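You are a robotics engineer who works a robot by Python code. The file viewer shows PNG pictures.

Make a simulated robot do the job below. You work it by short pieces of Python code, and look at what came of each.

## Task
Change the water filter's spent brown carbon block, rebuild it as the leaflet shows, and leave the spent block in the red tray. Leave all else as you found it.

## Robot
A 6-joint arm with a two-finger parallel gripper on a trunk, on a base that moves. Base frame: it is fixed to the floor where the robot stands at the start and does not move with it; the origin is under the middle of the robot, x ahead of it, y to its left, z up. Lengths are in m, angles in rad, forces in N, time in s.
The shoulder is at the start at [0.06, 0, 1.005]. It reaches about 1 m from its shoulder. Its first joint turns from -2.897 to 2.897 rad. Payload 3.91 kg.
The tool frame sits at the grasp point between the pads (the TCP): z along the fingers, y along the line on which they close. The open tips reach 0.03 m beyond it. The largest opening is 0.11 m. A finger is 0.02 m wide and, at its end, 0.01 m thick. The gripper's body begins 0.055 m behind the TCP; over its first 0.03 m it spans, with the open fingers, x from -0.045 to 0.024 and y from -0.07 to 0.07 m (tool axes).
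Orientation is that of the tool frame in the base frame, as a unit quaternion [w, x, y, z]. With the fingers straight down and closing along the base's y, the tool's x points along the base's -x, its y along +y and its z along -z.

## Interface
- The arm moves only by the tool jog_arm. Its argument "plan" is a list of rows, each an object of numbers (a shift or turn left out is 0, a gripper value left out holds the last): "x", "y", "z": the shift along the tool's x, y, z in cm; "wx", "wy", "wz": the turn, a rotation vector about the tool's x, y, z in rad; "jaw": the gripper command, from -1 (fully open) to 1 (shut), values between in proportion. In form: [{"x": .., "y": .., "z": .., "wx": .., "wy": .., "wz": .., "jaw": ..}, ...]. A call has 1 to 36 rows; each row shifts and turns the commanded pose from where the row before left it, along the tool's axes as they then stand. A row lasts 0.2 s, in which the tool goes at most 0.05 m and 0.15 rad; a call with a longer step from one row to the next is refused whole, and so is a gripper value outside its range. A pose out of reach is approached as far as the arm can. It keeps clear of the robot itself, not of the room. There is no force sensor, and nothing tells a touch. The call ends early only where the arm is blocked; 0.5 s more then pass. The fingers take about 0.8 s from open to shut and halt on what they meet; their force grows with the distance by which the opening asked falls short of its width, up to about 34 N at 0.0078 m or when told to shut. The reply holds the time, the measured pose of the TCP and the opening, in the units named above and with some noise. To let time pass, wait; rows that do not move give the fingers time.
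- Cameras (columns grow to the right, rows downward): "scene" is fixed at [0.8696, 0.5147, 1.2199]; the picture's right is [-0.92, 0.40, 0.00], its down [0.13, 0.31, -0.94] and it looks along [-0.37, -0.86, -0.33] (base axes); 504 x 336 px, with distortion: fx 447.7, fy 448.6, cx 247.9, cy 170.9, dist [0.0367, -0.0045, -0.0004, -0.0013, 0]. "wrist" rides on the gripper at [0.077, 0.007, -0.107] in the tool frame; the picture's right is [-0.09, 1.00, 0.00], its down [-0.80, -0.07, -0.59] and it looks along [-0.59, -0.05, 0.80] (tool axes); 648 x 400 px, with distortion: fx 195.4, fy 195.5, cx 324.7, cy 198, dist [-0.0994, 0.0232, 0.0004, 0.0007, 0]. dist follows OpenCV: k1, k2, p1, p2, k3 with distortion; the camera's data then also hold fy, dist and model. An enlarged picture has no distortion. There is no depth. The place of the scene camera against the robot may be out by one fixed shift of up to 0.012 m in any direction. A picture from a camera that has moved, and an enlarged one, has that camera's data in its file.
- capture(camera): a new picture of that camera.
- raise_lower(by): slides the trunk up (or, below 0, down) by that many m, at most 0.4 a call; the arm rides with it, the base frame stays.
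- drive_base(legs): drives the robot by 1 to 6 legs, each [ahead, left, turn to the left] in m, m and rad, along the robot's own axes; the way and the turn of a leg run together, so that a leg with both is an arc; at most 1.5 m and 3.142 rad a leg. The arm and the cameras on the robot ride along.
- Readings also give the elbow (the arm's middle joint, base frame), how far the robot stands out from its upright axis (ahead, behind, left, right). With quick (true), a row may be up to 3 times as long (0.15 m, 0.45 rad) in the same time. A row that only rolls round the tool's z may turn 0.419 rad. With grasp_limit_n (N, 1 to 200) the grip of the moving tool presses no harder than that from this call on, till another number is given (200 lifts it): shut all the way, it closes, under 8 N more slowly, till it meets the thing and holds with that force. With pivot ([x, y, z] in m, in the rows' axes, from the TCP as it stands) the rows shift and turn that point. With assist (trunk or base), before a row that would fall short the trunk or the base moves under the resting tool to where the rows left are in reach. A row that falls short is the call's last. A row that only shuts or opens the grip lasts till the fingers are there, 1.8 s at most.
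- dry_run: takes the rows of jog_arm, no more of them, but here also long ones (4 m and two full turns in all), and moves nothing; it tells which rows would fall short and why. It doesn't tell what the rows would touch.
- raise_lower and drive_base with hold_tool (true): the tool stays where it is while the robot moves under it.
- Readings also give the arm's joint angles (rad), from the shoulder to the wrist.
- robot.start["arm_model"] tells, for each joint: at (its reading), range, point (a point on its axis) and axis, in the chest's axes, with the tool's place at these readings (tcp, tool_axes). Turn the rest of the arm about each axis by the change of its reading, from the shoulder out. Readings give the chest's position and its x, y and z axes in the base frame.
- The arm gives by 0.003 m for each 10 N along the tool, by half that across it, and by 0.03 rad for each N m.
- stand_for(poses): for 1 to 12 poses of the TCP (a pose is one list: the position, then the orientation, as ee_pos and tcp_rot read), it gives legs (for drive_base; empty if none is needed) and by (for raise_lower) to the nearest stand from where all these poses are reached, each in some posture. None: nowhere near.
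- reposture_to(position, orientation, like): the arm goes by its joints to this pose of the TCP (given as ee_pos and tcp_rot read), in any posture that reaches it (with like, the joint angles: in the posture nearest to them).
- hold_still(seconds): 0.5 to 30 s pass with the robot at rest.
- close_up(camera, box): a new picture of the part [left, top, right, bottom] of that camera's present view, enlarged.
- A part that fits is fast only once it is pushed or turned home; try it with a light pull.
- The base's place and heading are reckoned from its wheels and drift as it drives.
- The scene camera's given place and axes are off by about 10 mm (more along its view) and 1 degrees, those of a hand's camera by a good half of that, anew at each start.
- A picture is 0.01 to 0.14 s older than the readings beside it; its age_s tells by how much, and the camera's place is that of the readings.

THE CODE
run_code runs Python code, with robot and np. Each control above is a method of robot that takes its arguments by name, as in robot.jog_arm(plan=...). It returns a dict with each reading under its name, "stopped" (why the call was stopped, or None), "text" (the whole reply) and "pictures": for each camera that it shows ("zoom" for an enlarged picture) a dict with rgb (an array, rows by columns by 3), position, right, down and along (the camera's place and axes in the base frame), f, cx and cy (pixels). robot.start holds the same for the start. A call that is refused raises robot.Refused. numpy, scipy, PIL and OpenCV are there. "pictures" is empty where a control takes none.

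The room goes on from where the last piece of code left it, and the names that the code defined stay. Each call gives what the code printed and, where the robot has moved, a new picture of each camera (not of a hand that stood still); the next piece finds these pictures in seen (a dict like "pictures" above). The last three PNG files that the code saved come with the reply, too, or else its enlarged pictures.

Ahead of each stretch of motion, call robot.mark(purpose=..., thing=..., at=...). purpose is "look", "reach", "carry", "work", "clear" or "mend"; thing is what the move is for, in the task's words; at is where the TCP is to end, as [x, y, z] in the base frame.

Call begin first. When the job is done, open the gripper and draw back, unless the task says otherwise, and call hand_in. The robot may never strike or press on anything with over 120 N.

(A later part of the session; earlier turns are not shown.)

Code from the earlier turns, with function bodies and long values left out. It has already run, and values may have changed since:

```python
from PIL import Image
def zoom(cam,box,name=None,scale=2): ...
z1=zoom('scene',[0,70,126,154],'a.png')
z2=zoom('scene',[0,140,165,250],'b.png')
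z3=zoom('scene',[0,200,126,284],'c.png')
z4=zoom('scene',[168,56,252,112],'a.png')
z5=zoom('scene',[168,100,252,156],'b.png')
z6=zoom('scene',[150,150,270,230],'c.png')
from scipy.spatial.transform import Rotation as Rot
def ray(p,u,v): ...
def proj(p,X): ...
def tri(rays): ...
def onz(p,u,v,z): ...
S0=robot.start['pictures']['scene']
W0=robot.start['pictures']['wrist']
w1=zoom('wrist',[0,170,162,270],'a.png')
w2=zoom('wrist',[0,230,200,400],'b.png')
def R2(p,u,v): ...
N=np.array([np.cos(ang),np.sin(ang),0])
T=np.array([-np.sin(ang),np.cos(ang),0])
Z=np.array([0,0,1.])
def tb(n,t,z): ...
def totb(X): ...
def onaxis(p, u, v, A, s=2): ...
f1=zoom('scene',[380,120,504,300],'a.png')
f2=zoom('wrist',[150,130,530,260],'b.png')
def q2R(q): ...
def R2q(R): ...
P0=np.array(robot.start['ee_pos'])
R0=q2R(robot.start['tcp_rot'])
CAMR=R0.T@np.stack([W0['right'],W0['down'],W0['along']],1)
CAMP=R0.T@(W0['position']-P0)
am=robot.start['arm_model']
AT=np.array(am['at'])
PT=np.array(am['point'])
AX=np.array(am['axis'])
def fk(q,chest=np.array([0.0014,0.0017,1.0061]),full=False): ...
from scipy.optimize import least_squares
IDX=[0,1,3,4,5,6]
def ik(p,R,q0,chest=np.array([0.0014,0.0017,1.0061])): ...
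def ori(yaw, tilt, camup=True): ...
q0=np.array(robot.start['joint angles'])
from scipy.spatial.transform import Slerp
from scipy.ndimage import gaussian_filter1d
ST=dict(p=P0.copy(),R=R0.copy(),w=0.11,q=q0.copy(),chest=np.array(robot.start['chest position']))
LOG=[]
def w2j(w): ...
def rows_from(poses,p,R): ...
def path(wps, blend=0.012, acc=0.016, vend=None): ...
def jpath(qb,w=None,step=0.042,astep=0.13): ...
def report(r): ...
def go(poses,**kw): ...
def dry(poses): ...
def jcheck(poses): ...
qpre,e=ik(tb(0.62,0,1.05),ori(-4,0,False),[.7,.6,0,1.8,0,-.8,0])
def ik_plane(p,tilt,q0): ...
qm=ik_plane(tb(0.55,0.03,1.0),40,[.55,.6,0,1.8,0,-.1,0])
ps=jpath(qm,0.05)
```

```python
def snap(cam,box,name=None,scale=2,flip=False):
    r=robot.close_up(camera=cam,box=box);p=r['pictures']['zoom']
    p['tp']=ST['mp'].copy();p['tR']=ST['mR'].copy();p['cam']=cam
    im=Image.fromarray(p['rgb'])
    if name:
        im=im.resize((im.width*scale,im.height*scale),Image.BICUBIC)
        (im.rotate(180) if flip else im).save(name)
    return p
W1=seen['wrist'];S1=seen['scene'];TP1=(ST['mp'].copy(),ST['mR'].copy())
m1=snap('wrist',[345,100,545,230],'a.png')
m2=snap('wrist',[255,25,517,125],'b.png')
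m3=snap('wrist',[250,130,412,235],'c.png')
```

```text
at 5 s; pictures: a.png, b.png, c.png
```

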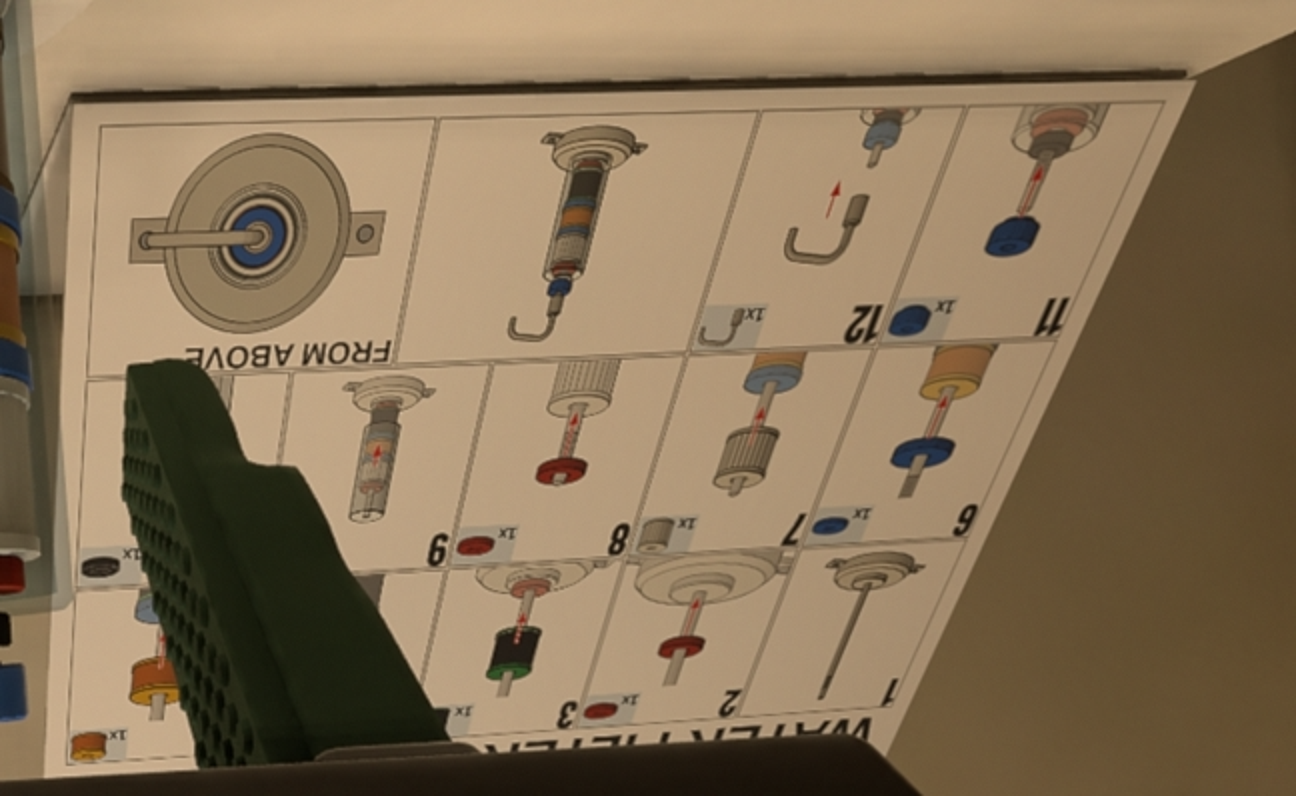

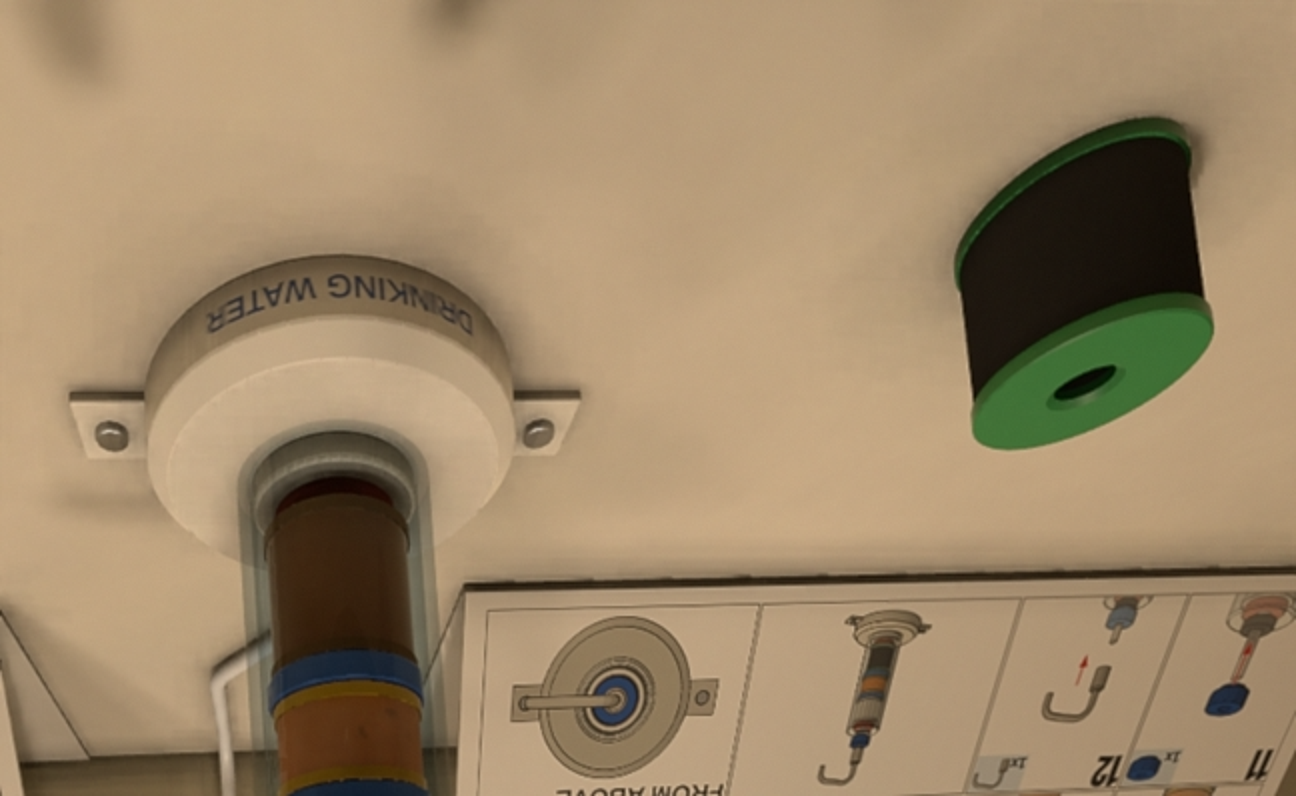

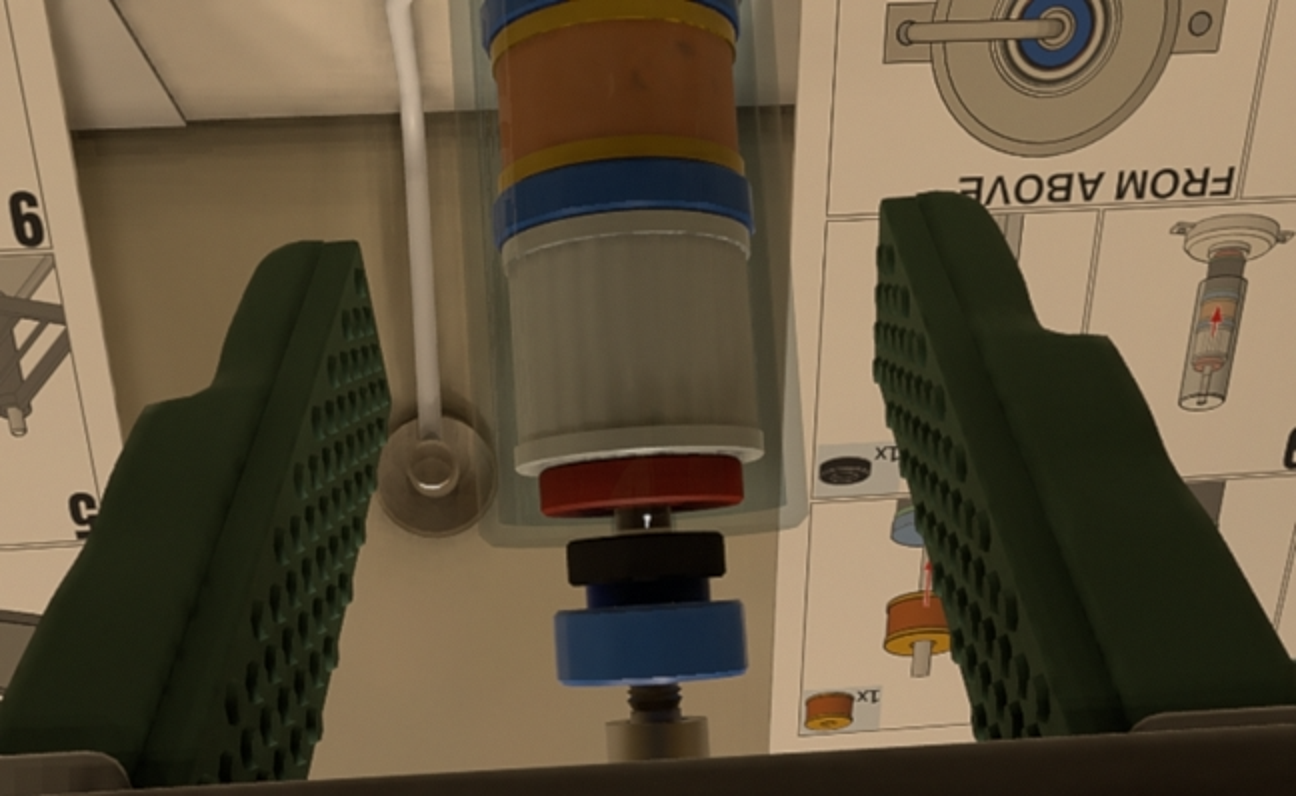

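```python
for p in (w1,w2,f2): p['tp']=P0.copy();p['tR']=R0.copy();p['cam']='wrist'
for p in (z1,z2,z3,z4,z5,z6,f1): p['tp']=P0.copy();p['tR']=R0.copy();p['cam']='scene'
OBS={ 'green':[(z6,487,431),(w1,735,517),(m2,1085,387)],
 'screwL':[(z6,418,374),(w1,343,356),(m2,538,434)],
 'lc':[(z6,106,329),(w1,382,549),(m2,466,591),(m1,72,103)],
 'fc':[(z6,78,318),(w1,399,587),(w2,293,73),(m1,100,126),(m2,487,610),(z2,955,292)],
 'fabl':[(w1,919,740),(w2,593,165),(m1,437,118),(z2,775,422)],
 'fatr':[(w2,90,268),(m1,87,378),(z2,837,87),(m3,828,218)],
 'fatl':[(w2,450,343),(m1,395,364),(z2,645,193)],
 'c910':[(w2,131,555),(z1,750,450)],
 'b12':[(m1,758,111),(z2,546,589),(z3,712,298)],
 'b11':[(m1,965,106),(z3,459,481)],
 'c67':[(m1,878,344),(z3,224,104),(z2,172,443)],
 'tabc':[(z6,362,399),(w1,427,388),(m2,580,391)],
}
FOBS=[(f2,366,303,1,-1,.11),(f2,390,366,-1,-1,.11),(f2,843,265,1,1,.11),(f2,831,336,-1,1,.11),
 (m3,358,241,1,-1,.05),(m3,390,400,-1,-1,.05),(m3,881,199,1,1,.05),(m3,874,372,-1,1,.05),
 (f1,678,420,1,-1,.11),(f1,637,430,-1,-1,.11)]
CAL=np.zeros(15)
def fix(p,c=None):
    c=CAL if c is None else c
    q=dict(p);Rc=np.stack([p['right'],p['down'],p['along']],1)
    d=c[:6] if p['cam']=='wrist' else c[6:12]
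    q['position']=np.array(p['position'])+Rc@d[:3];Rc=Rc@Rot.from_rotvec(d[3:]).as_matrix()
    q['right'],q['down'],q['along']=Rc.T;return q
def pj(p,X,c=None): return proj(fix(p,c),X)*2+0.5
def ry(p,u,v): return ray(fix(p),(u-.5)/2,(v-.5)/2)
def ba():
    global CAL,PTS
    names=list(OBS);X0=np.array([tri([ry(*o) for o in OBS[n]])[0] for n in names])
    def f(x):
        c=x[:15];X=x[15:].reshape(-1,3);res=[]
        for n,Xi in zip(names,X):
            for p,u,v in OBS[n]:res+=list((pj(p,Xi,c)[0]-[u,v])/2)
        for p,u,v,sx,sy,w in FOBS:
            Xi=p['tp']+p['tR']@np.array([sx*(0.01+c[12]),sy*(w/2+c[13]),0.03+c[14]]);res+=list((pj(p,Xi,c)[0]-[u,v])/2)
        res+=list(c/np.array([.005,.005,.007,.01,.01,.01,.01,.01,.015,.017,.017,.017,.0005,.0005,.0005]))
        return np.array(res)
    s=least_squares(f,np.r_[CAL,X0.ravel()],x_scale=0.001,loss='soft_l1');CAL=s.x[:15];PTS=dict(zip(names,s.x[15:].reshape(-1,3)))
    print('cal',CAL.round(4));r=f(s.x)*2;i=0
    for n in names:
        k=len(OBS[n]);print(n,totb(PTS[n]).round(4),r[i:i+2*k].round(0));i+=2*k
    print(r[i:-15].round(0))
    print('sd',np.sqrt(np.diag(np.linalg.inv(s.jac.T@s.jac)))[:15].round(4))
np.set_printoptions(suppress=True,linewidth=160)
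ba()
```

```text
cal [-0.      0.0012  0.0085 -0.0082 -0.0065 -0.0045 -0.0023  0.0028  0.0194 -0.0058  0.0198  0.0006 -0.0005  0.0008 -0.    ]
green [0.6186 0.2173 0.8643] [ 0.  1. -1.  2. -0. -1.]
screwL [0.6836 0.1056 0.825 ] [-0.  1. -1.  1.  0. -1.]
lc [0.7772 0.1012 0.8247] [-1.  0. -1. -1. -0.  0.  1. -0.]
fc [0.7805 0.1106 0.8313] [-1. -0. -0. -1. -0.  0.  0. -0.  0. -0.  1. -0.]
fabl [0.7841 0.2306 0.8312] [-0.  1.  3. -2. -1.  1.  1. -1.]
fatr [0.8238 0.11   0.907 ] [ 0. -1.  1.  0. -0. -1. -0. -0.]
fatl [0.8255 0.2302 0.9065] [-2. -1.  1. -0. -1.  1.]
c910 [0.8691 0.1904 0.9842] [ 0. -1.  0. -1.]
b12 [0.7876 0.3514 0.8306] [ 0. -1. -0. -1. -0.  0.]
b11 [0.7899 0.4324 0.8305] [ 0. -1. -0. -0.]
c67 [0.8328 0.4321 0.9073] [-0.  3. -1.  2.  1. -1.]
tabc [0.688  0.1198 0.8235] [19. -0.  2.  0. -2. 46.]
[-7. -0. -7.  3. -5.  0. -5.  2.  1. -1.  2.  1.  0.  1.  2. -5.  0. -1. -2. -0.]
sd [0.0003 0.001  0.0017 0.0065 0.0021 0.0025 0.0057 0.0022 0.005  0.0023 0.0074 0.0061 0.0002 0.0003 0.0005]
at 5 s; pictures: none, as the robot has not moved
```

```python
del OBS['tabc']
for p in (f2,m3,m1,m2):
    print(p['tR'].T@(p['position']-p['tp']),(p['tR'].T@np.stack([p['right'],p['down'],p['along']],1)).ravel().round(4),p['f'],p['cx'],p['cy'],p['rgb'].shape)
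ba()
print(LOG[-1]['text'])
```

```text
[ 0.07648725  0.0069     -0.10645319] [-0.0876 -0.8023 -0.5904  0.9962 -0.0701 -0.0523  0.0006 -0.5927  0.8054] 303.4 295.8 204.2 (398, 648, 3)
[ 0.07694901  0.00537203 -0.10730448] [-0.0866 -0.802  -0.591   0.9963 -0.0689 -0.0525  0.0013 -0.5933  0.8049] 720.5 299.4 258.5 (398, 648, 3)
[ 0.07694901  0.00537203 -0.10730448] [-0.0866 -0.802  -0.591   0.9963 -0.0689 -0.0525  0.0013 -0.5933  0.8049] 537.1 -41.5 300.7 (398, 648, 3)
[ 0.07694901  0.00537203 -0.10730448] [-0.0866 -0.802  -0.591   0.9963 -0.0689 -0.0525  0.0013 -0.5933  0.8049] 435.6 169.4 497.7 (398, 648, 3)
cal [-0.0001  0.0015  0.0084 -0.0063 -0.0058 -0.0048  0.0003  0.0033  0.0212 -0.0059  0.0166 -0.0002 -0.0005  0.0008 -0.    ]
green [0.6184 0.2175 0.864 ] [ 1.  1. -0.  2. -0. -0.]
screwL [0.6838 0.1057 0.8246] [ 0.  1. -0.  1. -0. -0.]
lc [0.7775 0.1014 0.8241] [-0.  0. -0. -1. -1.  0.  1.  0.]
fc [0.7806 0.1108 0.8307] [-1. -0.  0. -0. -0.  0. -0.  0.  0.  0.  1. -0.]
fabl [0.7838 0.2309 0.8306] [-0.  1.  3. -2. -1.  1.  1. -1.]
fatr [0.824  0.1103 0.9063] [ 0. -1.  1.  0. -0. -1. -0. -0.]
fatl [0.8253 0.2305 0.9059] [-2. -0.  1. -0. -1.  1.]
c910 [0.8689 0.1909 0.9835] [ 0. -1.  0. -1.]
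b12 [0.7869 0.3515 0.8301] [ 0. -1. -0. -1. -0.  0.]
b11 [0.789  0.4324 0.83  ] [ 0. -1. -0. -0.]
c67 [0.832  0.4321 0.9067] [-0.  3. -1.  2.  1. -1.]
[-7. -1. -7.  3. -6.  1. -5.  2.  1. -1.  2.  1.  0.  1.  2. -5.  1. -1. -2. -0.]
sd [0.0003 0.001  0.0017 0.0063 0.0021 0.0025 0.0055 0.0021 0.0049 0.0022 0.0072 0.0059 0.0002 0.0003 0.0005]
time: 4.8
ee_pos: [0.4335, -0.3418, 1.0002]
tcp_rot: [0.402, 0.272, 0.865, -0.126]
width: 0.0501
joint angles: [0.616, 0.405, 0.0, 1.953, -0.061, -0.086, 0.054]
elbow: [0.1616, -0.0721, 1.4205]
joints allow a turn about the tool's z of: [3.142, -3.142]
trunk travel left (down, up): [-0.42, 0.12]
robot x, y, heading: [0.0026, 0.0021, 0.004]
stands out: [0.477, 0.28, 0.28, 0.388]
chest position: [0.0008, -0.0009, 1.0056]
chest axes: [[1.0, 0.0, -0.0004], [0.0, 1.0, 0.0008], [0.0004, -0.0008, 1.0]]
at 5 s; pictures: none, as the robot has not moved
```

```python
for i in range(6):
    r=robot.capture(camera='wrist');p=r['pictures']['wrist'];print(p['position'],p['along'],p['right'],p['age_s'])
print(r.keys(),r['text'])
print(W1['position'],W1['along'],m1['position'],m2['position'],m3['position'],LOG[-1]['pictures'].keys())
for k,p in LOG[-1]['pictures'].items():print(k,p['position'],p['along'])
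print(W0['position'],w1['position'],f2['position'])
```

```text
[ 0.3286 -0.2621  1.0106] [ 0.7872 -0.6129 -0.0675] [0.6165 0.7846 0.066 ] 0.033
[ 0.3286 -0.2621  1.0106] [ 0.7872 -0.6129 -0.0675] [0.6165 0.7846 0.066 ] 0.033
[ 0.3286 -0.2621  1.0106] [ 0.7872 -0.6129 -0.0675] [0.6165 0.7846 0.066 ] 0.033
[ 0.3286 -0.2621  1.0106] [ 0.7872 -0.6129 -0.0675] [0.6165 0.7846 0.066 ] 0.033
[ 0.3286 -0.2621  1.0106] [ 0.7872 -0.6129 -0.0675] [0.6165 0.7846 0.066 ] 0.033
[ 0.3286 -0.2621  1.0106] [ 0.7872 -0.6129 -0.0675] [0.6165 0.7846 0.066 ] 0.033
dict_keys(['stopped', 'text', 'taken', 'pictures']) taken
[ 0.3286 -0.2621  1.0106] [ 0.7872 -0.6129 -0.0675] [ 0.3286 -0.2621  1.0106] [ 0.3286 -0.2621  1.0106] [ 0.3286 -0.2621  1.0106] dict_keys([])
[0.393  0.1893 1.0818] [0.393  0.1893 1.0818] [0.393  0.1893 1.0818]
at 5 s; pictures: none, as the robot has not moved
```

```python
PAIRS=[(P0,R0,W0),(TP1[0],TP1[1],W1)]
def Rc_(p): return Rot.from_matrix(np.stack([p['right'],p['down'],p['along']],1)).as_matrix()
def upd_cam():
    global CAMP,CAMR
    CAMR=Rot.from_matrix(np.array([R.T@Rc_(w) for p,R,w in PAIRS])).mean().as_matrix()
    CAMP=np.mean([(Rc_(w)@CAMR.T).T@(w['position']-p) for p,R,w in PAIRS],0)
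    CAMP=np.clip(CAMP,[0.0765,0.0065,-0.1075],[0.0775,0.0075,-0.1065])
def tcp_from(w):
    R=Rc_(w)@CAMR.T;return np.array(w['position'])-R@CAMP,R
upd_cam();print(CAMP)
for p in (w1,w2,f2,f1): p['tp'],p['tR']=tcp_from(W0)
for p in (m1,m2,m3): p['tp'],p['tR']=tcp_from(W1)
print(totb(m1['tp']),totb(ST['p']), totb(w1['tp']-P0))
ba()
def mid(p,l,r):
    o,a=ry(p,*l);_,b=ry(p,*r);d=a+b;return (o,d/np.linalg.norm(d)),np.arccos(a@b)
for nm,A_,B_ in [('collar bot',(z4,(443,468),(541,468)),(m3,(607,725),(708,721))),('nut bot',(z4,(403,575),(586,575)),(m3,(553,617),(747,606))),('nut top',(z4,(401,515),(586,515)),(m3,(557,680),(748,670))),
  ('washer bot',(z4,(421,643),(572,643)),(m3,(566,545),(725,537))),('pleat top',(z5,(381,197),(618,193)),(m3,(515,468),(765,452))),('blue top',(z5,(380,408),(628,403)),(m3,(496,252),(754,232)))]:
    (ra,aa),(rb,ab)=mid(*A_),mid(*B_);X,e=tri([ra,rb])
    print(nm,totb(X).round(4),np.round(e,4),'dia',round(aa*np.linalg.norm(X-ra[0]),4),round(ab*np.linalg.norm(X-rb[0]),4))
o,d=ry(m2,112,437);X=o+d*(PTS['screwL'][2]-o[2])/d[2];print(totb(X),totb((X+PTS['screwL'])/2))
for uv in [(580,391),(70,392)]:
    o,d=ry(m2,*uv);print(totb(o+d*(0.819-o[2])/d[2]))
```

```text
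[ 0.07671834  0.0065     -0.10687859]
[0.55093403 0.02787967 1.00034592] [0.55 0.03 1.  ] [-0.00012377  0.00043338 -0.00045356]
cal [-0.0013  0.0014  0.0087 -0.0074 -0.0053 -0.005   0.0018  0.0038  0.0203 -0.0055  0.0143  0.0012 -0.0006  0.0007 -0.    ]
green [0.6193 0.217  0.8636] [ 1.  0.  0.  1. -1. -0.]
screwL [0.6852 0.1051 0.8241] [ 0.  1. -0.  1. -0. -0.]
lc [0.7792 0.1007 0.8236] [-0.  1. -0. -1. -1.  0.  1.  0.]
fc [0.7824 0.1101 0.8303] [-1. -0.  0. -0. -0.  0. -0.  0.  0.  0.  1.  0.]
fabl [0.7853 0.2304 0.8304] [ 0.  1.  3. -2. -1.  1.  1. -1.]
fatr [0.8257 0.1096 0.9062] [-0. -1.  1.  0. -0. -1. -0. -1.]
fatl [0.8268 0.2301 0.9058] [-2. -0.  1. -0. -1.  1.]
c910 [0.8705 0.1903 0.9835] [ 0. -0.  0. -0.]
b12 [0.7883 0.3514 0.8298] [ 0. -1. -0. -1. -0.  0.]
b11 [0.7903 0.4325 0.8297] [ 0. -1. -0. -0.]
c67 [0.8333 0.4321 0.9066] [-0.  3. -1.  2.  1. -1.]
[ 0. -1. -1.  2.  0.  0. -0.  1. -0. -1.  1.  1. -1.  1.  1. -5.  1. -0. -1.  0.]
sd [0.0003 0.001  0.0011 0.0062 0.002  0.0019 0.0054 0.0021 0.004  0.0022 0.0068 0.0056 0.0002 0.0002 0.0005]
collar bot [0.6832 0.0405 1.0324] [0.0002 0.0002] dia 0.0178 0.0178
nut bot [0.6833 0.0404 1.0127] [0.0003 0.0003] dia 0.0335 0.0343
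nut top [0.6833 0.0402 1.0238] [0.0003 0.0003] dia 0.0337 0.0337
washer bot [0.6832 0.0404 1.0002] [0.0003 0.0003] dia 0.0278 0.0282
pleat top [0.6833 0.0402 0.9861] [0.0001 0.0001] dia 0.0439 0.0444
blue top [0.6836 0.0401 0.9461] [0.0004 0.0004] dia 0.0466 0.0464
[ 0.68226497 -0.02562862  0.82407178] [0.68373398 0.03971709 0.82407178]
[0.67425328 0.11523373 0.819     ]
[ 0.67050991 -0.03486528  0.819     ]
at 5 s; pictures: none, as the robot has not moved
```

```python
AXI=tb(0.6833,0.0402,0);ZT=0.819
def onax(p,u,v,A=None):
    A=AXI if A is None else A
    o,d=ry(p,u,v);k=((A[:2]-o[:2])@d[:2])/(d[:2]@d[:2]);return o+k*d
def atz(p,u,v,z):
    o,d=ry(p,u,v);return o+d*(z-o[2])/d[2]
for nm,p,l,r in [('spout tube',z4,(466,200),(510,200)),('collar top',z4,(440,340),(540,340)),('collar bot',z4,(443,468),(541,468)),('rod',z4,(468,500),(518,500)),('nut top',z4,(401,515),(586,515)),('nut bot',z4,(403,575),(586,575)),('washer top',z4,(420,605),(571,605)),('washer bot',z4,(421,643),(572,643)),
 ('hous top',z5,(342,138),(655,132)),('red top',z5,(400,160),(595,157)),('red bot',z5,(401,190),(596,187)),('pleat top',z5,(381,197),(618,193)),('pleat bot',z5,(386,405),(622,400)),('blue top',z5,(380,408),(628,403)),('blue bot',z5,(381,440),(628,435)),('or bot',z5,(390,590),(625,586)),('blue2 top',z5,(385,592),(630,590)),('blue2 bot',z5,(386,625),(630,622)),
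 ('brown bot',z6,(430,180),(590,178)),('red0',z6,(446,208),(576,207)),('boss top',z6,(427,212),(599,210)),('hous bot',z6,(408,240),(616,238)),('base bot',z6,(315,315),(711,308))]:
    a=onax(p,*l);b=onax(p,*r);print(nm,'z %.4f  dia %.4f'%((a[2]+b[2])/2,np.linalg.norm(a-b)),totb((a+b)/2).round(4))
o,d=ry(z4,616,226);
for L in (0.06,0.065): print('spout end',totb(o+d*((0.0402-L)-o@T)/(d@T)))
Sx=dict(S0);Sx['cam']='scene'
for name,uv in dict(edge1=(180,335),edge2=(250,232),edge3=(300,160),edge4=(336,107),leafL=(14,298),leafR=(162,191),trayA=(75,303),trayB=(145,322),trayC=(172,290),rackA=(262,176),rackB=(221,170),rackC=(295,152),end=(0,306),end2=(60,335)).items():
    print(name,totb(atz(Sx,uv[0]*2+.5,uv[1]*2+.5,ZT)).round(3))
for uv in [(550,0),(1290,315)]: print(totb(atz(w1,*uv,ZT)))
print('green bottom front',totb(onax(z6,490,622,PTS['green'])))
```

```text
spout tube z 1.0803  dia 0.0079 [0.6829 0.04   1.0803]
collar top z 1.0554  dia 0.0180 [0.6831 0.0402 1.0554]
collar bot z 1.0322  dia 0.0178 [0.6833 0.0403 1.0322]
rod z 1.0263  dia 0.0091 [0.6833 0.0402 1.0263]
nut top z 1.0236  dia 0.0337 [0.6832 0.0405 1.0236]
nut bot z 1.0125  dia 0.0335 [0.6833 0.0405 1.0125]
washer top z 1.0069  dia 0.0277 [0.6833 0.0404 1.0069]
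washer bot z 0.9998  dia 0.0278 [0.6833 0.0404 0.9998]
hous top z 0.9976  dia 0.0577 [0.6828 0.0409 0.9976]
red top z 0.9931  dia 0.0360 [0.6834 0.0406 0.9931]
red bot z 0.9874  dia 0.0361 [0.6833 0.0406 0.9874]
pleat top z 0.9862  dia 0.0439 [0.6831 0.0407 0.9862]
pleat bot z 0.9464  dia 0.0443 [0.6832 0.0407 0.9464]
blue top z 0.9459  dia 0.0466 [0.6832 0.0408 0.9459]
blue bot z 0.9396  dia 0.0465 [0.6833 0.0408 0.9396]
or bot z 0.9099  dia 0.0447 [0.6835 0.0408 0.9099]
blue2 top z 0.9093  dia 0.0466 [0.6835 0.0409 0.9093]
blue2 bot z 0.9028  dia 0.0465 [0.6835 0.0409 0.9028]
brown bot z 0.8572  dia 0.0442 [0.6836 0.0409 0.8572]
red0 z 0.8487  dia 0.0360 [0.6836 0.0407 0.8487]
boss top z 0.8478  dia 0.0477 [0.683  0.0407 0.8478]
hous bot z 0.8396  dia 0.0578 [0.6833 0.0411 0.8396]
base bot z 0.8187  dia 0.1106 [0.6825 0.0433 0.8187]
spout end [ 0.68102876 -0.0198      1.06801992]
spout end [ 0.68291478 -0.0248      1.06728502]
edge1 [0.536 0.521 0.819]
edge2 [0.532 0.228 0.819]
edge3 [ 0.524 -0.218  0.819]
edge4 [ 0.513 -0.964  0.819]
leafL [0.795 0.519 0.819]
leafR [0.781 0.097 0.819]
trayA [0.705 0.504 0.819]
trayB [0.591 0.512 0.819]
trayC [0.589 0.437 0.819]
rackA [ 0.59  -0.065  0.819]
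rackB [ 0.703 -0.076  0.819]
rackC [ 0.552 -0.286  0.819]
end [0.799 0.539 0.819]
end2 [0.681 0.565 0.819]
[0.53095319 0.1518399  0.819     ]
[0.53527276 0.29073895 0.819     ]
green bottom front [0.62004417 0.21727649 0.81506691]
at 5 s; pictures: none, as the robot has not moved
```

```python
def look():
    w=robot.capture(camera='wrist')['pictures']['wrist']
    if not PAIRS or np.linalg.norm(PAIRS[-1][2]['position']-w['position'])>0.002:
        PAIRS.append((ST['mp'],ST['mR'],{k:v for k,v in w.items() if k!='rgb'}));upd_cam()
    p,R=tcp_from(w);ST['cp'],ST['cR']=p,R
    print('   cam-tcp',totb(p).round(4),'err mm',(totb(p-ST['p'])*1000).round(1),'rot',totb(Rot.from_matrix(R@ST['R'].T).as_rotvec()).round(4))
    return w
def snap(cam,box,name=None,scale=2,flip=False):
    r=robot.close_up(camera=cam,box=box);p=r['pictures']['zoom']
    p['tp']=ST['cp'].copy();p['tR']=ST['cR'].copy();p['cam']=cam
    im=Image.fromarray(p['rgb'])
    if name:
        im=im.resize((im.width*scale,im.height*scale),Image.BICUBIC)
        (im.rotate(180) if flip else im).save(name)
    return p
YS=-1.3
RS=ori(YS,0,False)
ppre=tb(0.615,0.0415,1.044)
qpre,e=ik(ppre,RS,[.55,.6,0,1.8,0,-.8,0],ST['chest']);print(qpre)
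ps=jpath(qpre,0.04);ps[-1]=(ppre,RS,0.04);print(len(ps),robot.dry_run(plan=rows_from(ps,ST['p'],ST['R']))['text'])
robot.mark(purpose='reach',thing='spout',at=ppre.tolist())
r=go(ps);W2=look()
n1=snap('wrist',[240,30,420,140],'a.png')
n2=snap('wrist',[350,0,600,150],'b.png')
n3=snap('scene',[190,50,310,130],'c.png')
```

```text
[ 0.52506773  0.63741715  0.          1.92048684  0.25942594 -1.00265869 -0.14297336]
8 every row is in reach
t 7.3 stopped None | tcp(n,t,z) [0.6157 0.0418 1.0451] err mm [0.7 0.3 1.1] rot err [-0.0019  0.0053 -0.007 ] width 0.0401 
   q [0.525, 0.628, 0.0, 1.916, 0.267, -0.986, -0.152] chest [0.0011, -0.001, 1.0056]
   cam-tcp [0.6154 0.0422 1.045 ] err mm [0.4 0.7 1. ] rot [-0.001   0.0043 -0.0051]
at 7 s; pictures: scene, wrist, a.png, b.png, c.png
```

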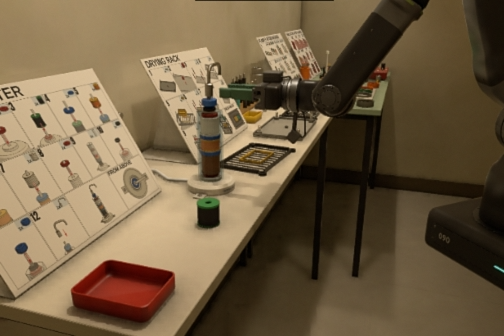

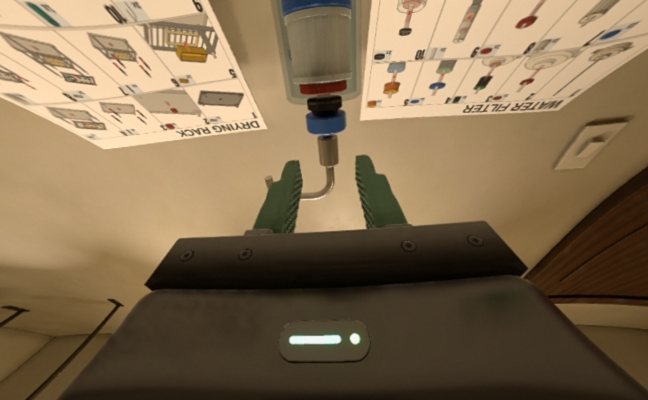

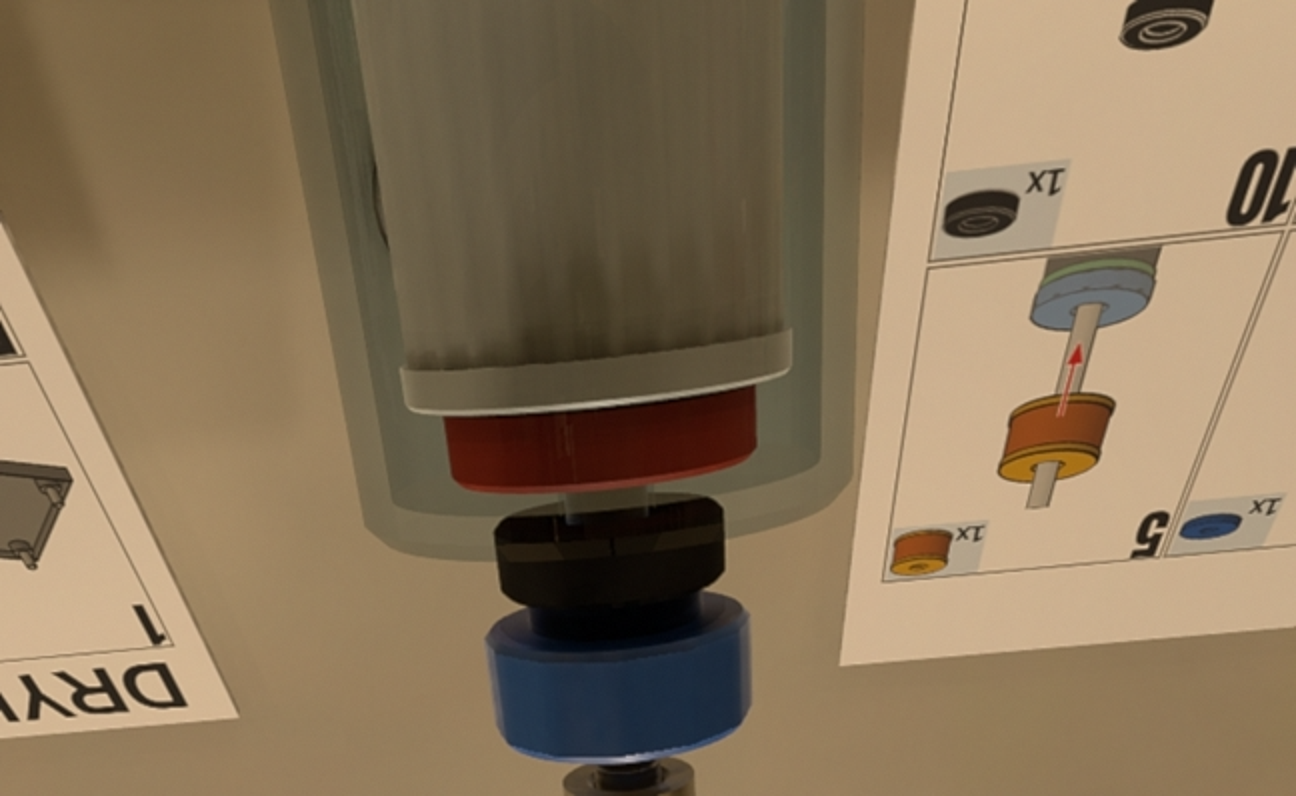

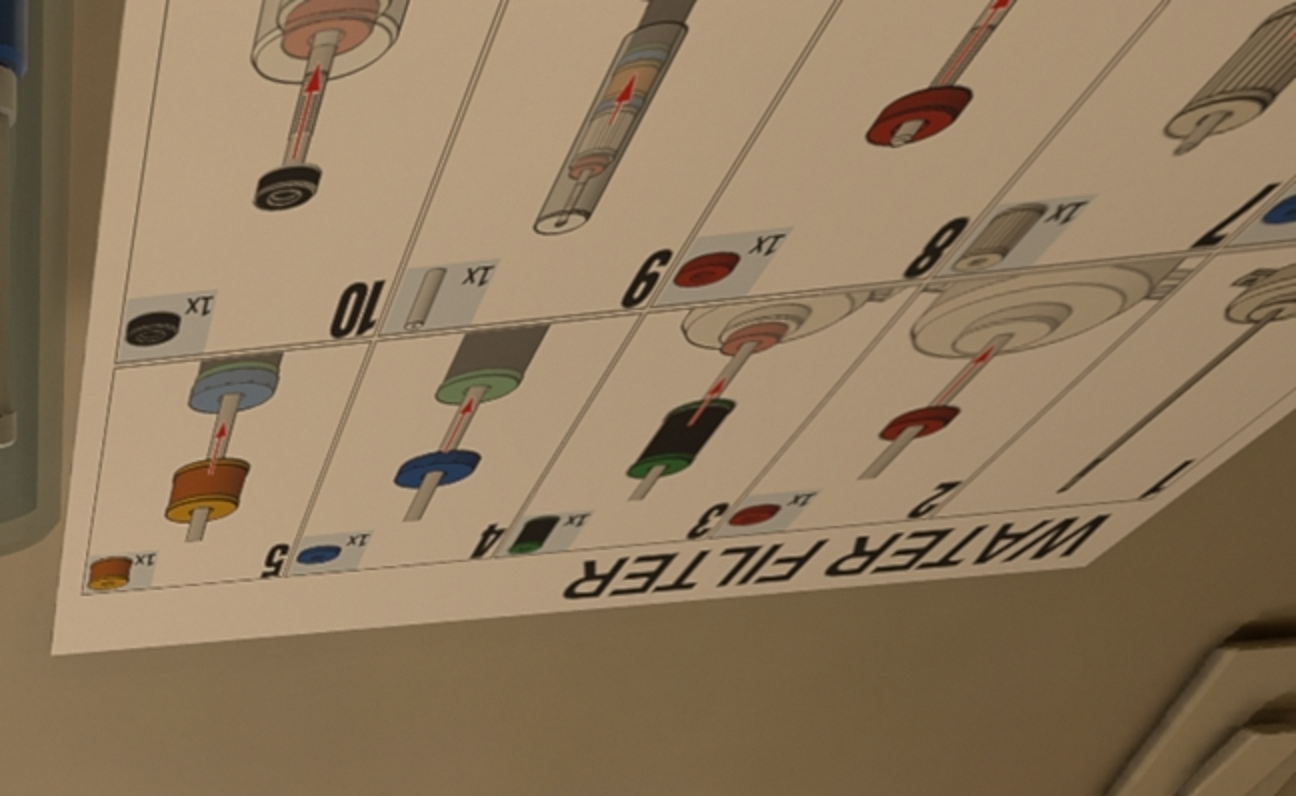

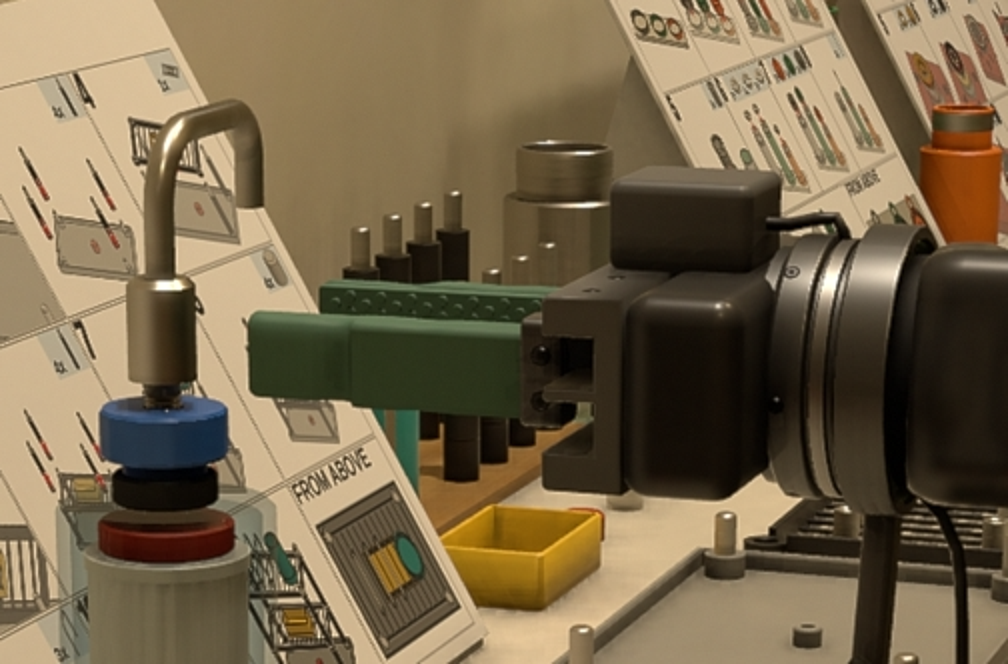

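```python
OBS['c910']+=[(n2,374,340),(n1,1283,232)]
OBS['c5tr']=[(n1,882,580),(n2,82,595),(z1,767,96),(m3,798,735),(m1,66,765)]
OBS['c510']=[(n1,927,265),(n2,115,365),(z1,932,383),(m3,811,500),(m1,77,589)]
OBS['c34']=[(n2,647,311),(z1,537,527),(m1,449,569),(w2,378,588)]
FOBS.append((n3,321,288,-1,-1,.04))
ba()
n4=snap('wrist',[260,125,390,205],'a.png')
for nm,A_,B_,C_ in [('nut',(z4,(402,545),(586,545)),(m3,(555,649),(748,638)),(n1,(490,683),(751,660))),('washer',(z4,(420,624),(572,624)),(m3,(567,561),(725,553)),(n1,(496,561),(725,542)))]:
    rs=[mid(*x)[0] for x in (A_,B_,C_)];X,e=tri(rs);print(nm,totb(X).round(4),np.round(e,4))
```

```text
cal [-0.0013  0.001   0.0078 -0.0109 -0.0051 -0.0037  0.0035  0.0034  0.0223 -0.0053  0.0134  0.005  -0.0005  0.0009 -0.    ]
green [0.6185 0.2167 0.8647] [ 1.  0.  0.  0. -0.  0.]
screwL [0.6843 0.105  0.8252] [ 0.  1. -0.  1. -0. -0.]
lc [0.7781 0.1007 0.825 ] [-0.  1. -1. -0. -1.  1.  1.  0.]
fc [0.7812 0.1101 0.8318] [-1.  0. -0. -0. -0.  0. -0.  0.  0.  0.  1.  0.]
fabl [0.7842 0.2302 0.8321] [ 0.  0.  3. -2. -1.  1.  1. -1.]
fatr [0.8241 0.1094 0.9076] [ 0. -1.  1.  0. -0. -1. -0. -0.]
fatl [0.8253 0.2296 0.9075] [-2. -1.  1. -0. -1.  1.]
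c910 [0.8697 0.1886 0.9851] [-3. -0. -1. -2. -1. -0.  3. -3.]
b12 [0.7871 0.3508 0.8317] [ 0. -1. -0. -1. -0.  0.]
b11 [0.7891 0.4317 0.8317] [ 0. -0. -0. -0.]
c67 [0.8318 0.4312 0.9086] [-0.  3. -1.  2.  1. -1.]
c5tr [0.9106 0.1073 1.0603] [-1.  1. -1. -1.  0. -0.  2.  0.  1. -1.]
c510 [0.8672 0.1086 0.9845] [-0. -1. -1. -0.  0. -1.  3.  0.  0.  0.]
c34 [0.871  0.2693 0.9855] [-2.  2.  1.  1.  1.  1.  3. -1.]
[ 1. -1. -0.  2. -1. -0. -1.  1. -0. -1.  1.  1. -1.  1.  1. -5.  0. -1. -2.  0. -0.  0.]
sd [0.0002 0.0008 0.0005 0.0043 0.0011 0.0006 0.0037 0.0018 0.002  0.0019 0.0045 0.0038 0.0001 0.0002 0.0004]
nut [0.6816 0.0405 1.0189] [0.0002 0.0005 0.0004]
washer [0.6816 0.0405 1.0042] [0.0001 0.0005 0.0005]
at 7 s; pictures: a.png
```

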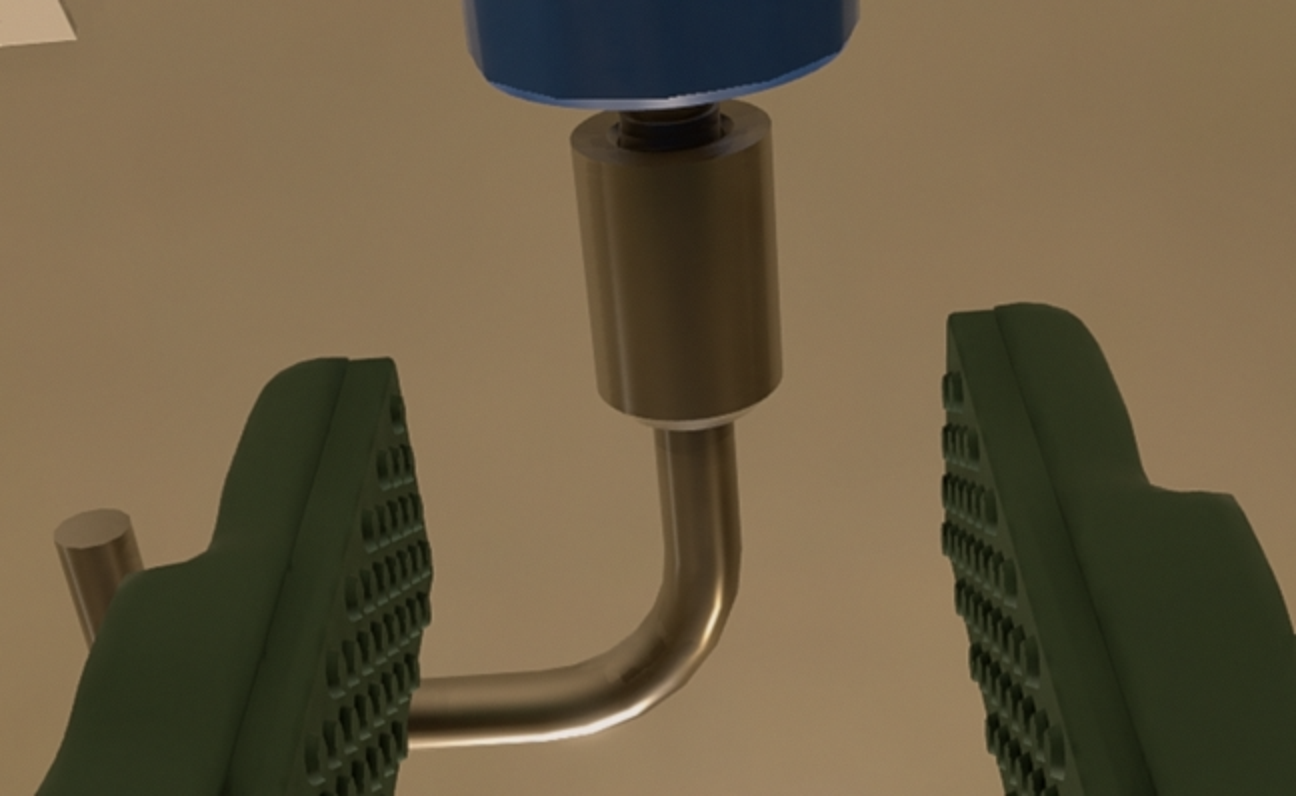

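```python
X,e=tri([ry(z4,616,222),ry(n4,94,528)]);print('spout end',totb(X),e)
X,e=tri([mid(z4,(443,468),(541,468))[0],mid(n4,(571,143),(772,122))[0]]);print('collar bot',totb(X),e)
AXI=tb(0.6816,0.0405,0);ZT=0.820
def hold(n,w=None): return [(None,None,w)]*n
def seq(*parts):
    out=[];p,R=ST['p'],ST['R']
    for part in parts:
        for a,b,w in part:
            p=p if a is None else a;R=R if b is None else b;out.append((p,R,w))
    return out
off=ST['cp']-ST['p']
PSP=AXI+Z*1.045-RS[:,2]*0.024
robot.mark(purpose='reach',thing='spout',at=PSP.tolist())
r=go(seq(path([dict(p=PSP-off,v=0.02,w=0.03)]),hold(1),hold(1,0.0)));look()
n5=snap('wrist',[260,125,390,205],'a.png');n6=snap('scene',[168,56,252,112],'b.png')
```

```text
spout end [ 0.67984707 -0.02126955  1.06887851] [np.float64(0.00013046097886709772), np.float64(0.00013046097886719213)]
collar bot [0.68136974 0.04100667 1.03282458] [np.float64(9.091684465209739e-05), np.float64(9.091684465215838e-05)]
t 9.4 stopped None | tcp(n,t,z) [0.6587 0.0415 1.0448] err mm [1.4 1.1 0.8] rot err [-0.0015  0.004   0.0051] width 0.0171 
   q [0.552, 0.682, 0.0, 1.798, 0.237, -0.92, -0.147] chest [0.0013, -0.0011, 1.0051]
   cam-tcp [0.6583 0.0405 1.044 ] err mm [1.1 0.1 0.1] rot [-0.0008  0.0025  0.0034]
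at 9 s; pictures: scene, wrist, a.png, b.png
```

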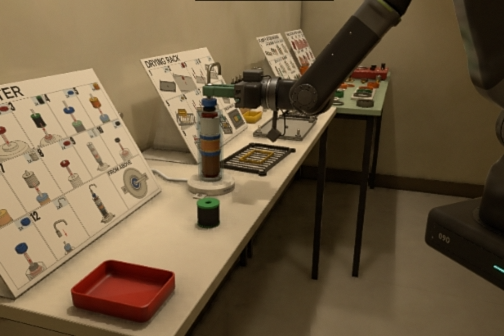

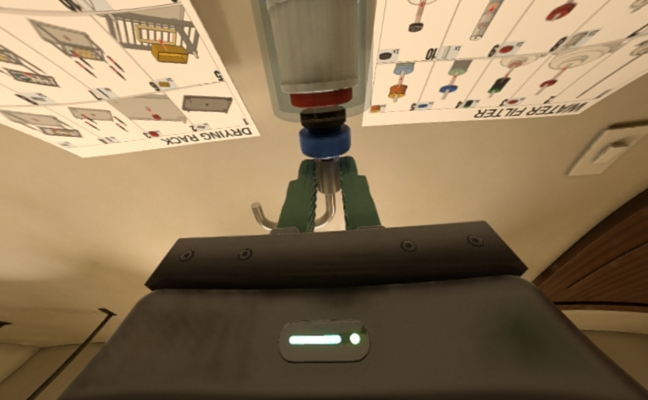

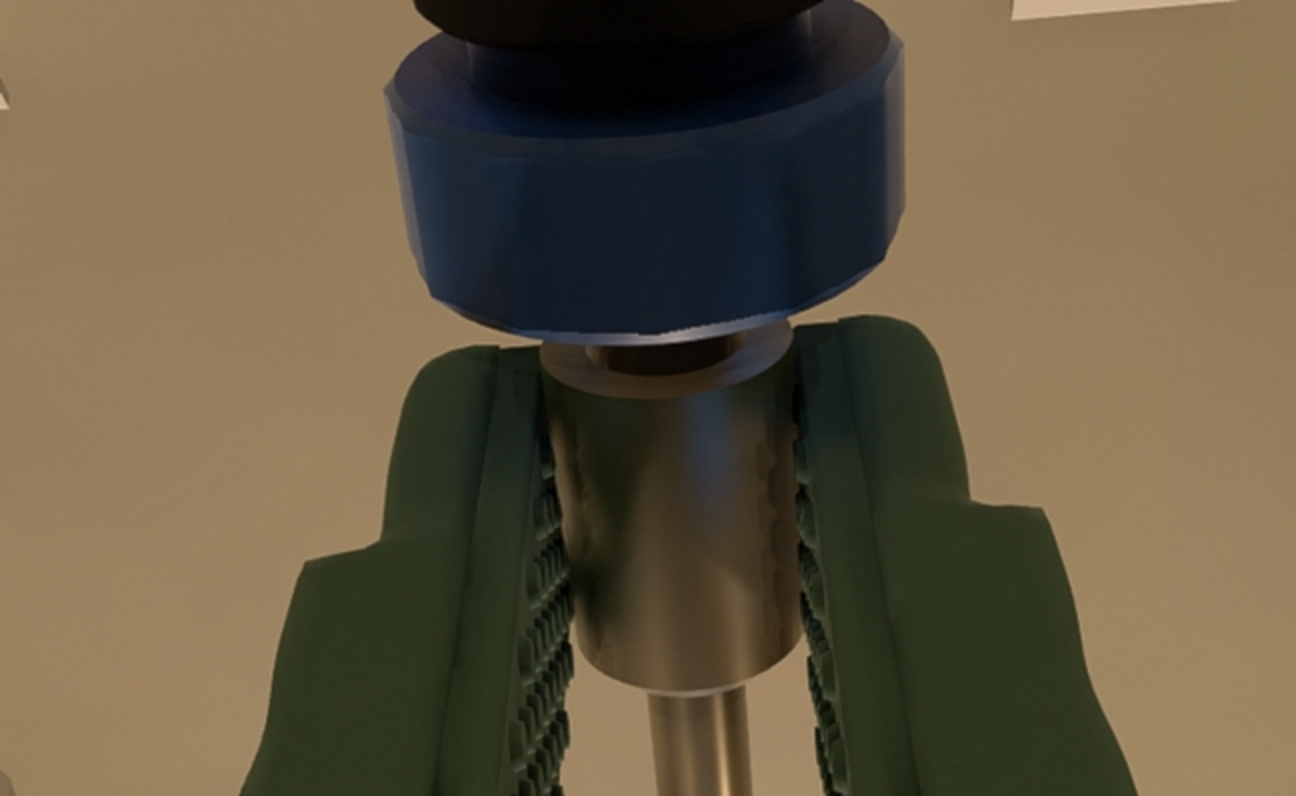

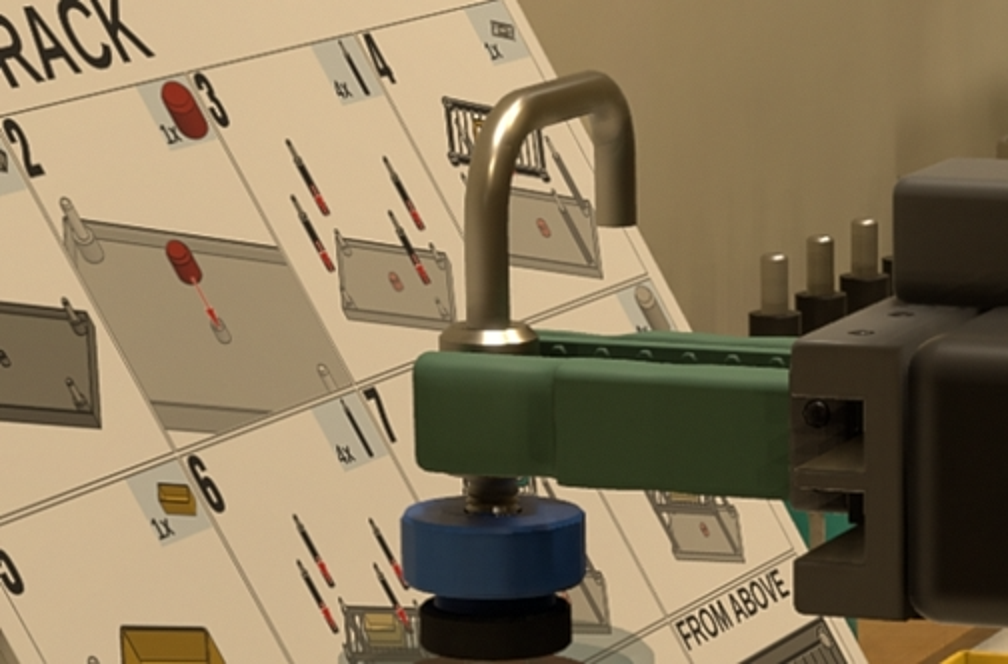

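```python
SPOUT_GRASP=dict(cmd=(ST['p'].copy(),ST['R'].copy()),cam=(ST['cp'].copy(),ST['cR'].copy()),img=n5)
robot.mark(purpose='work',thing='spout',at=(ST['p']+Z*0.035).tolist())
r=go(path([dict(p=ST['p']+Z*0.035,v=0.006)]));look()
n7=snap('wrist',[260,110,390,205],'a.png');n8=snap('scene',[168,46,252,102],'b.png')
```

```text
t 11.2 stopped None | tcp(n,t,z) [0.6585 0.0404 1.0771] err mm [ 1.3  0.  -1.9] rot err [-0.0001  0.0045  0.0038] width 0.0171 
   q [0.553, 0.606, 0.0, 1.78, 0.258, -0.829, -0.176] chest [0.0011, -0.0012, 1.0051]
   cam-tcp [0.658  0.0399 1.0779] err mm [ 0.7 -0.5 -1.1] rot [0.0009 0.0046 0.0032]
at 11 s; pictures: scene, wrist, a.png, b.png
```

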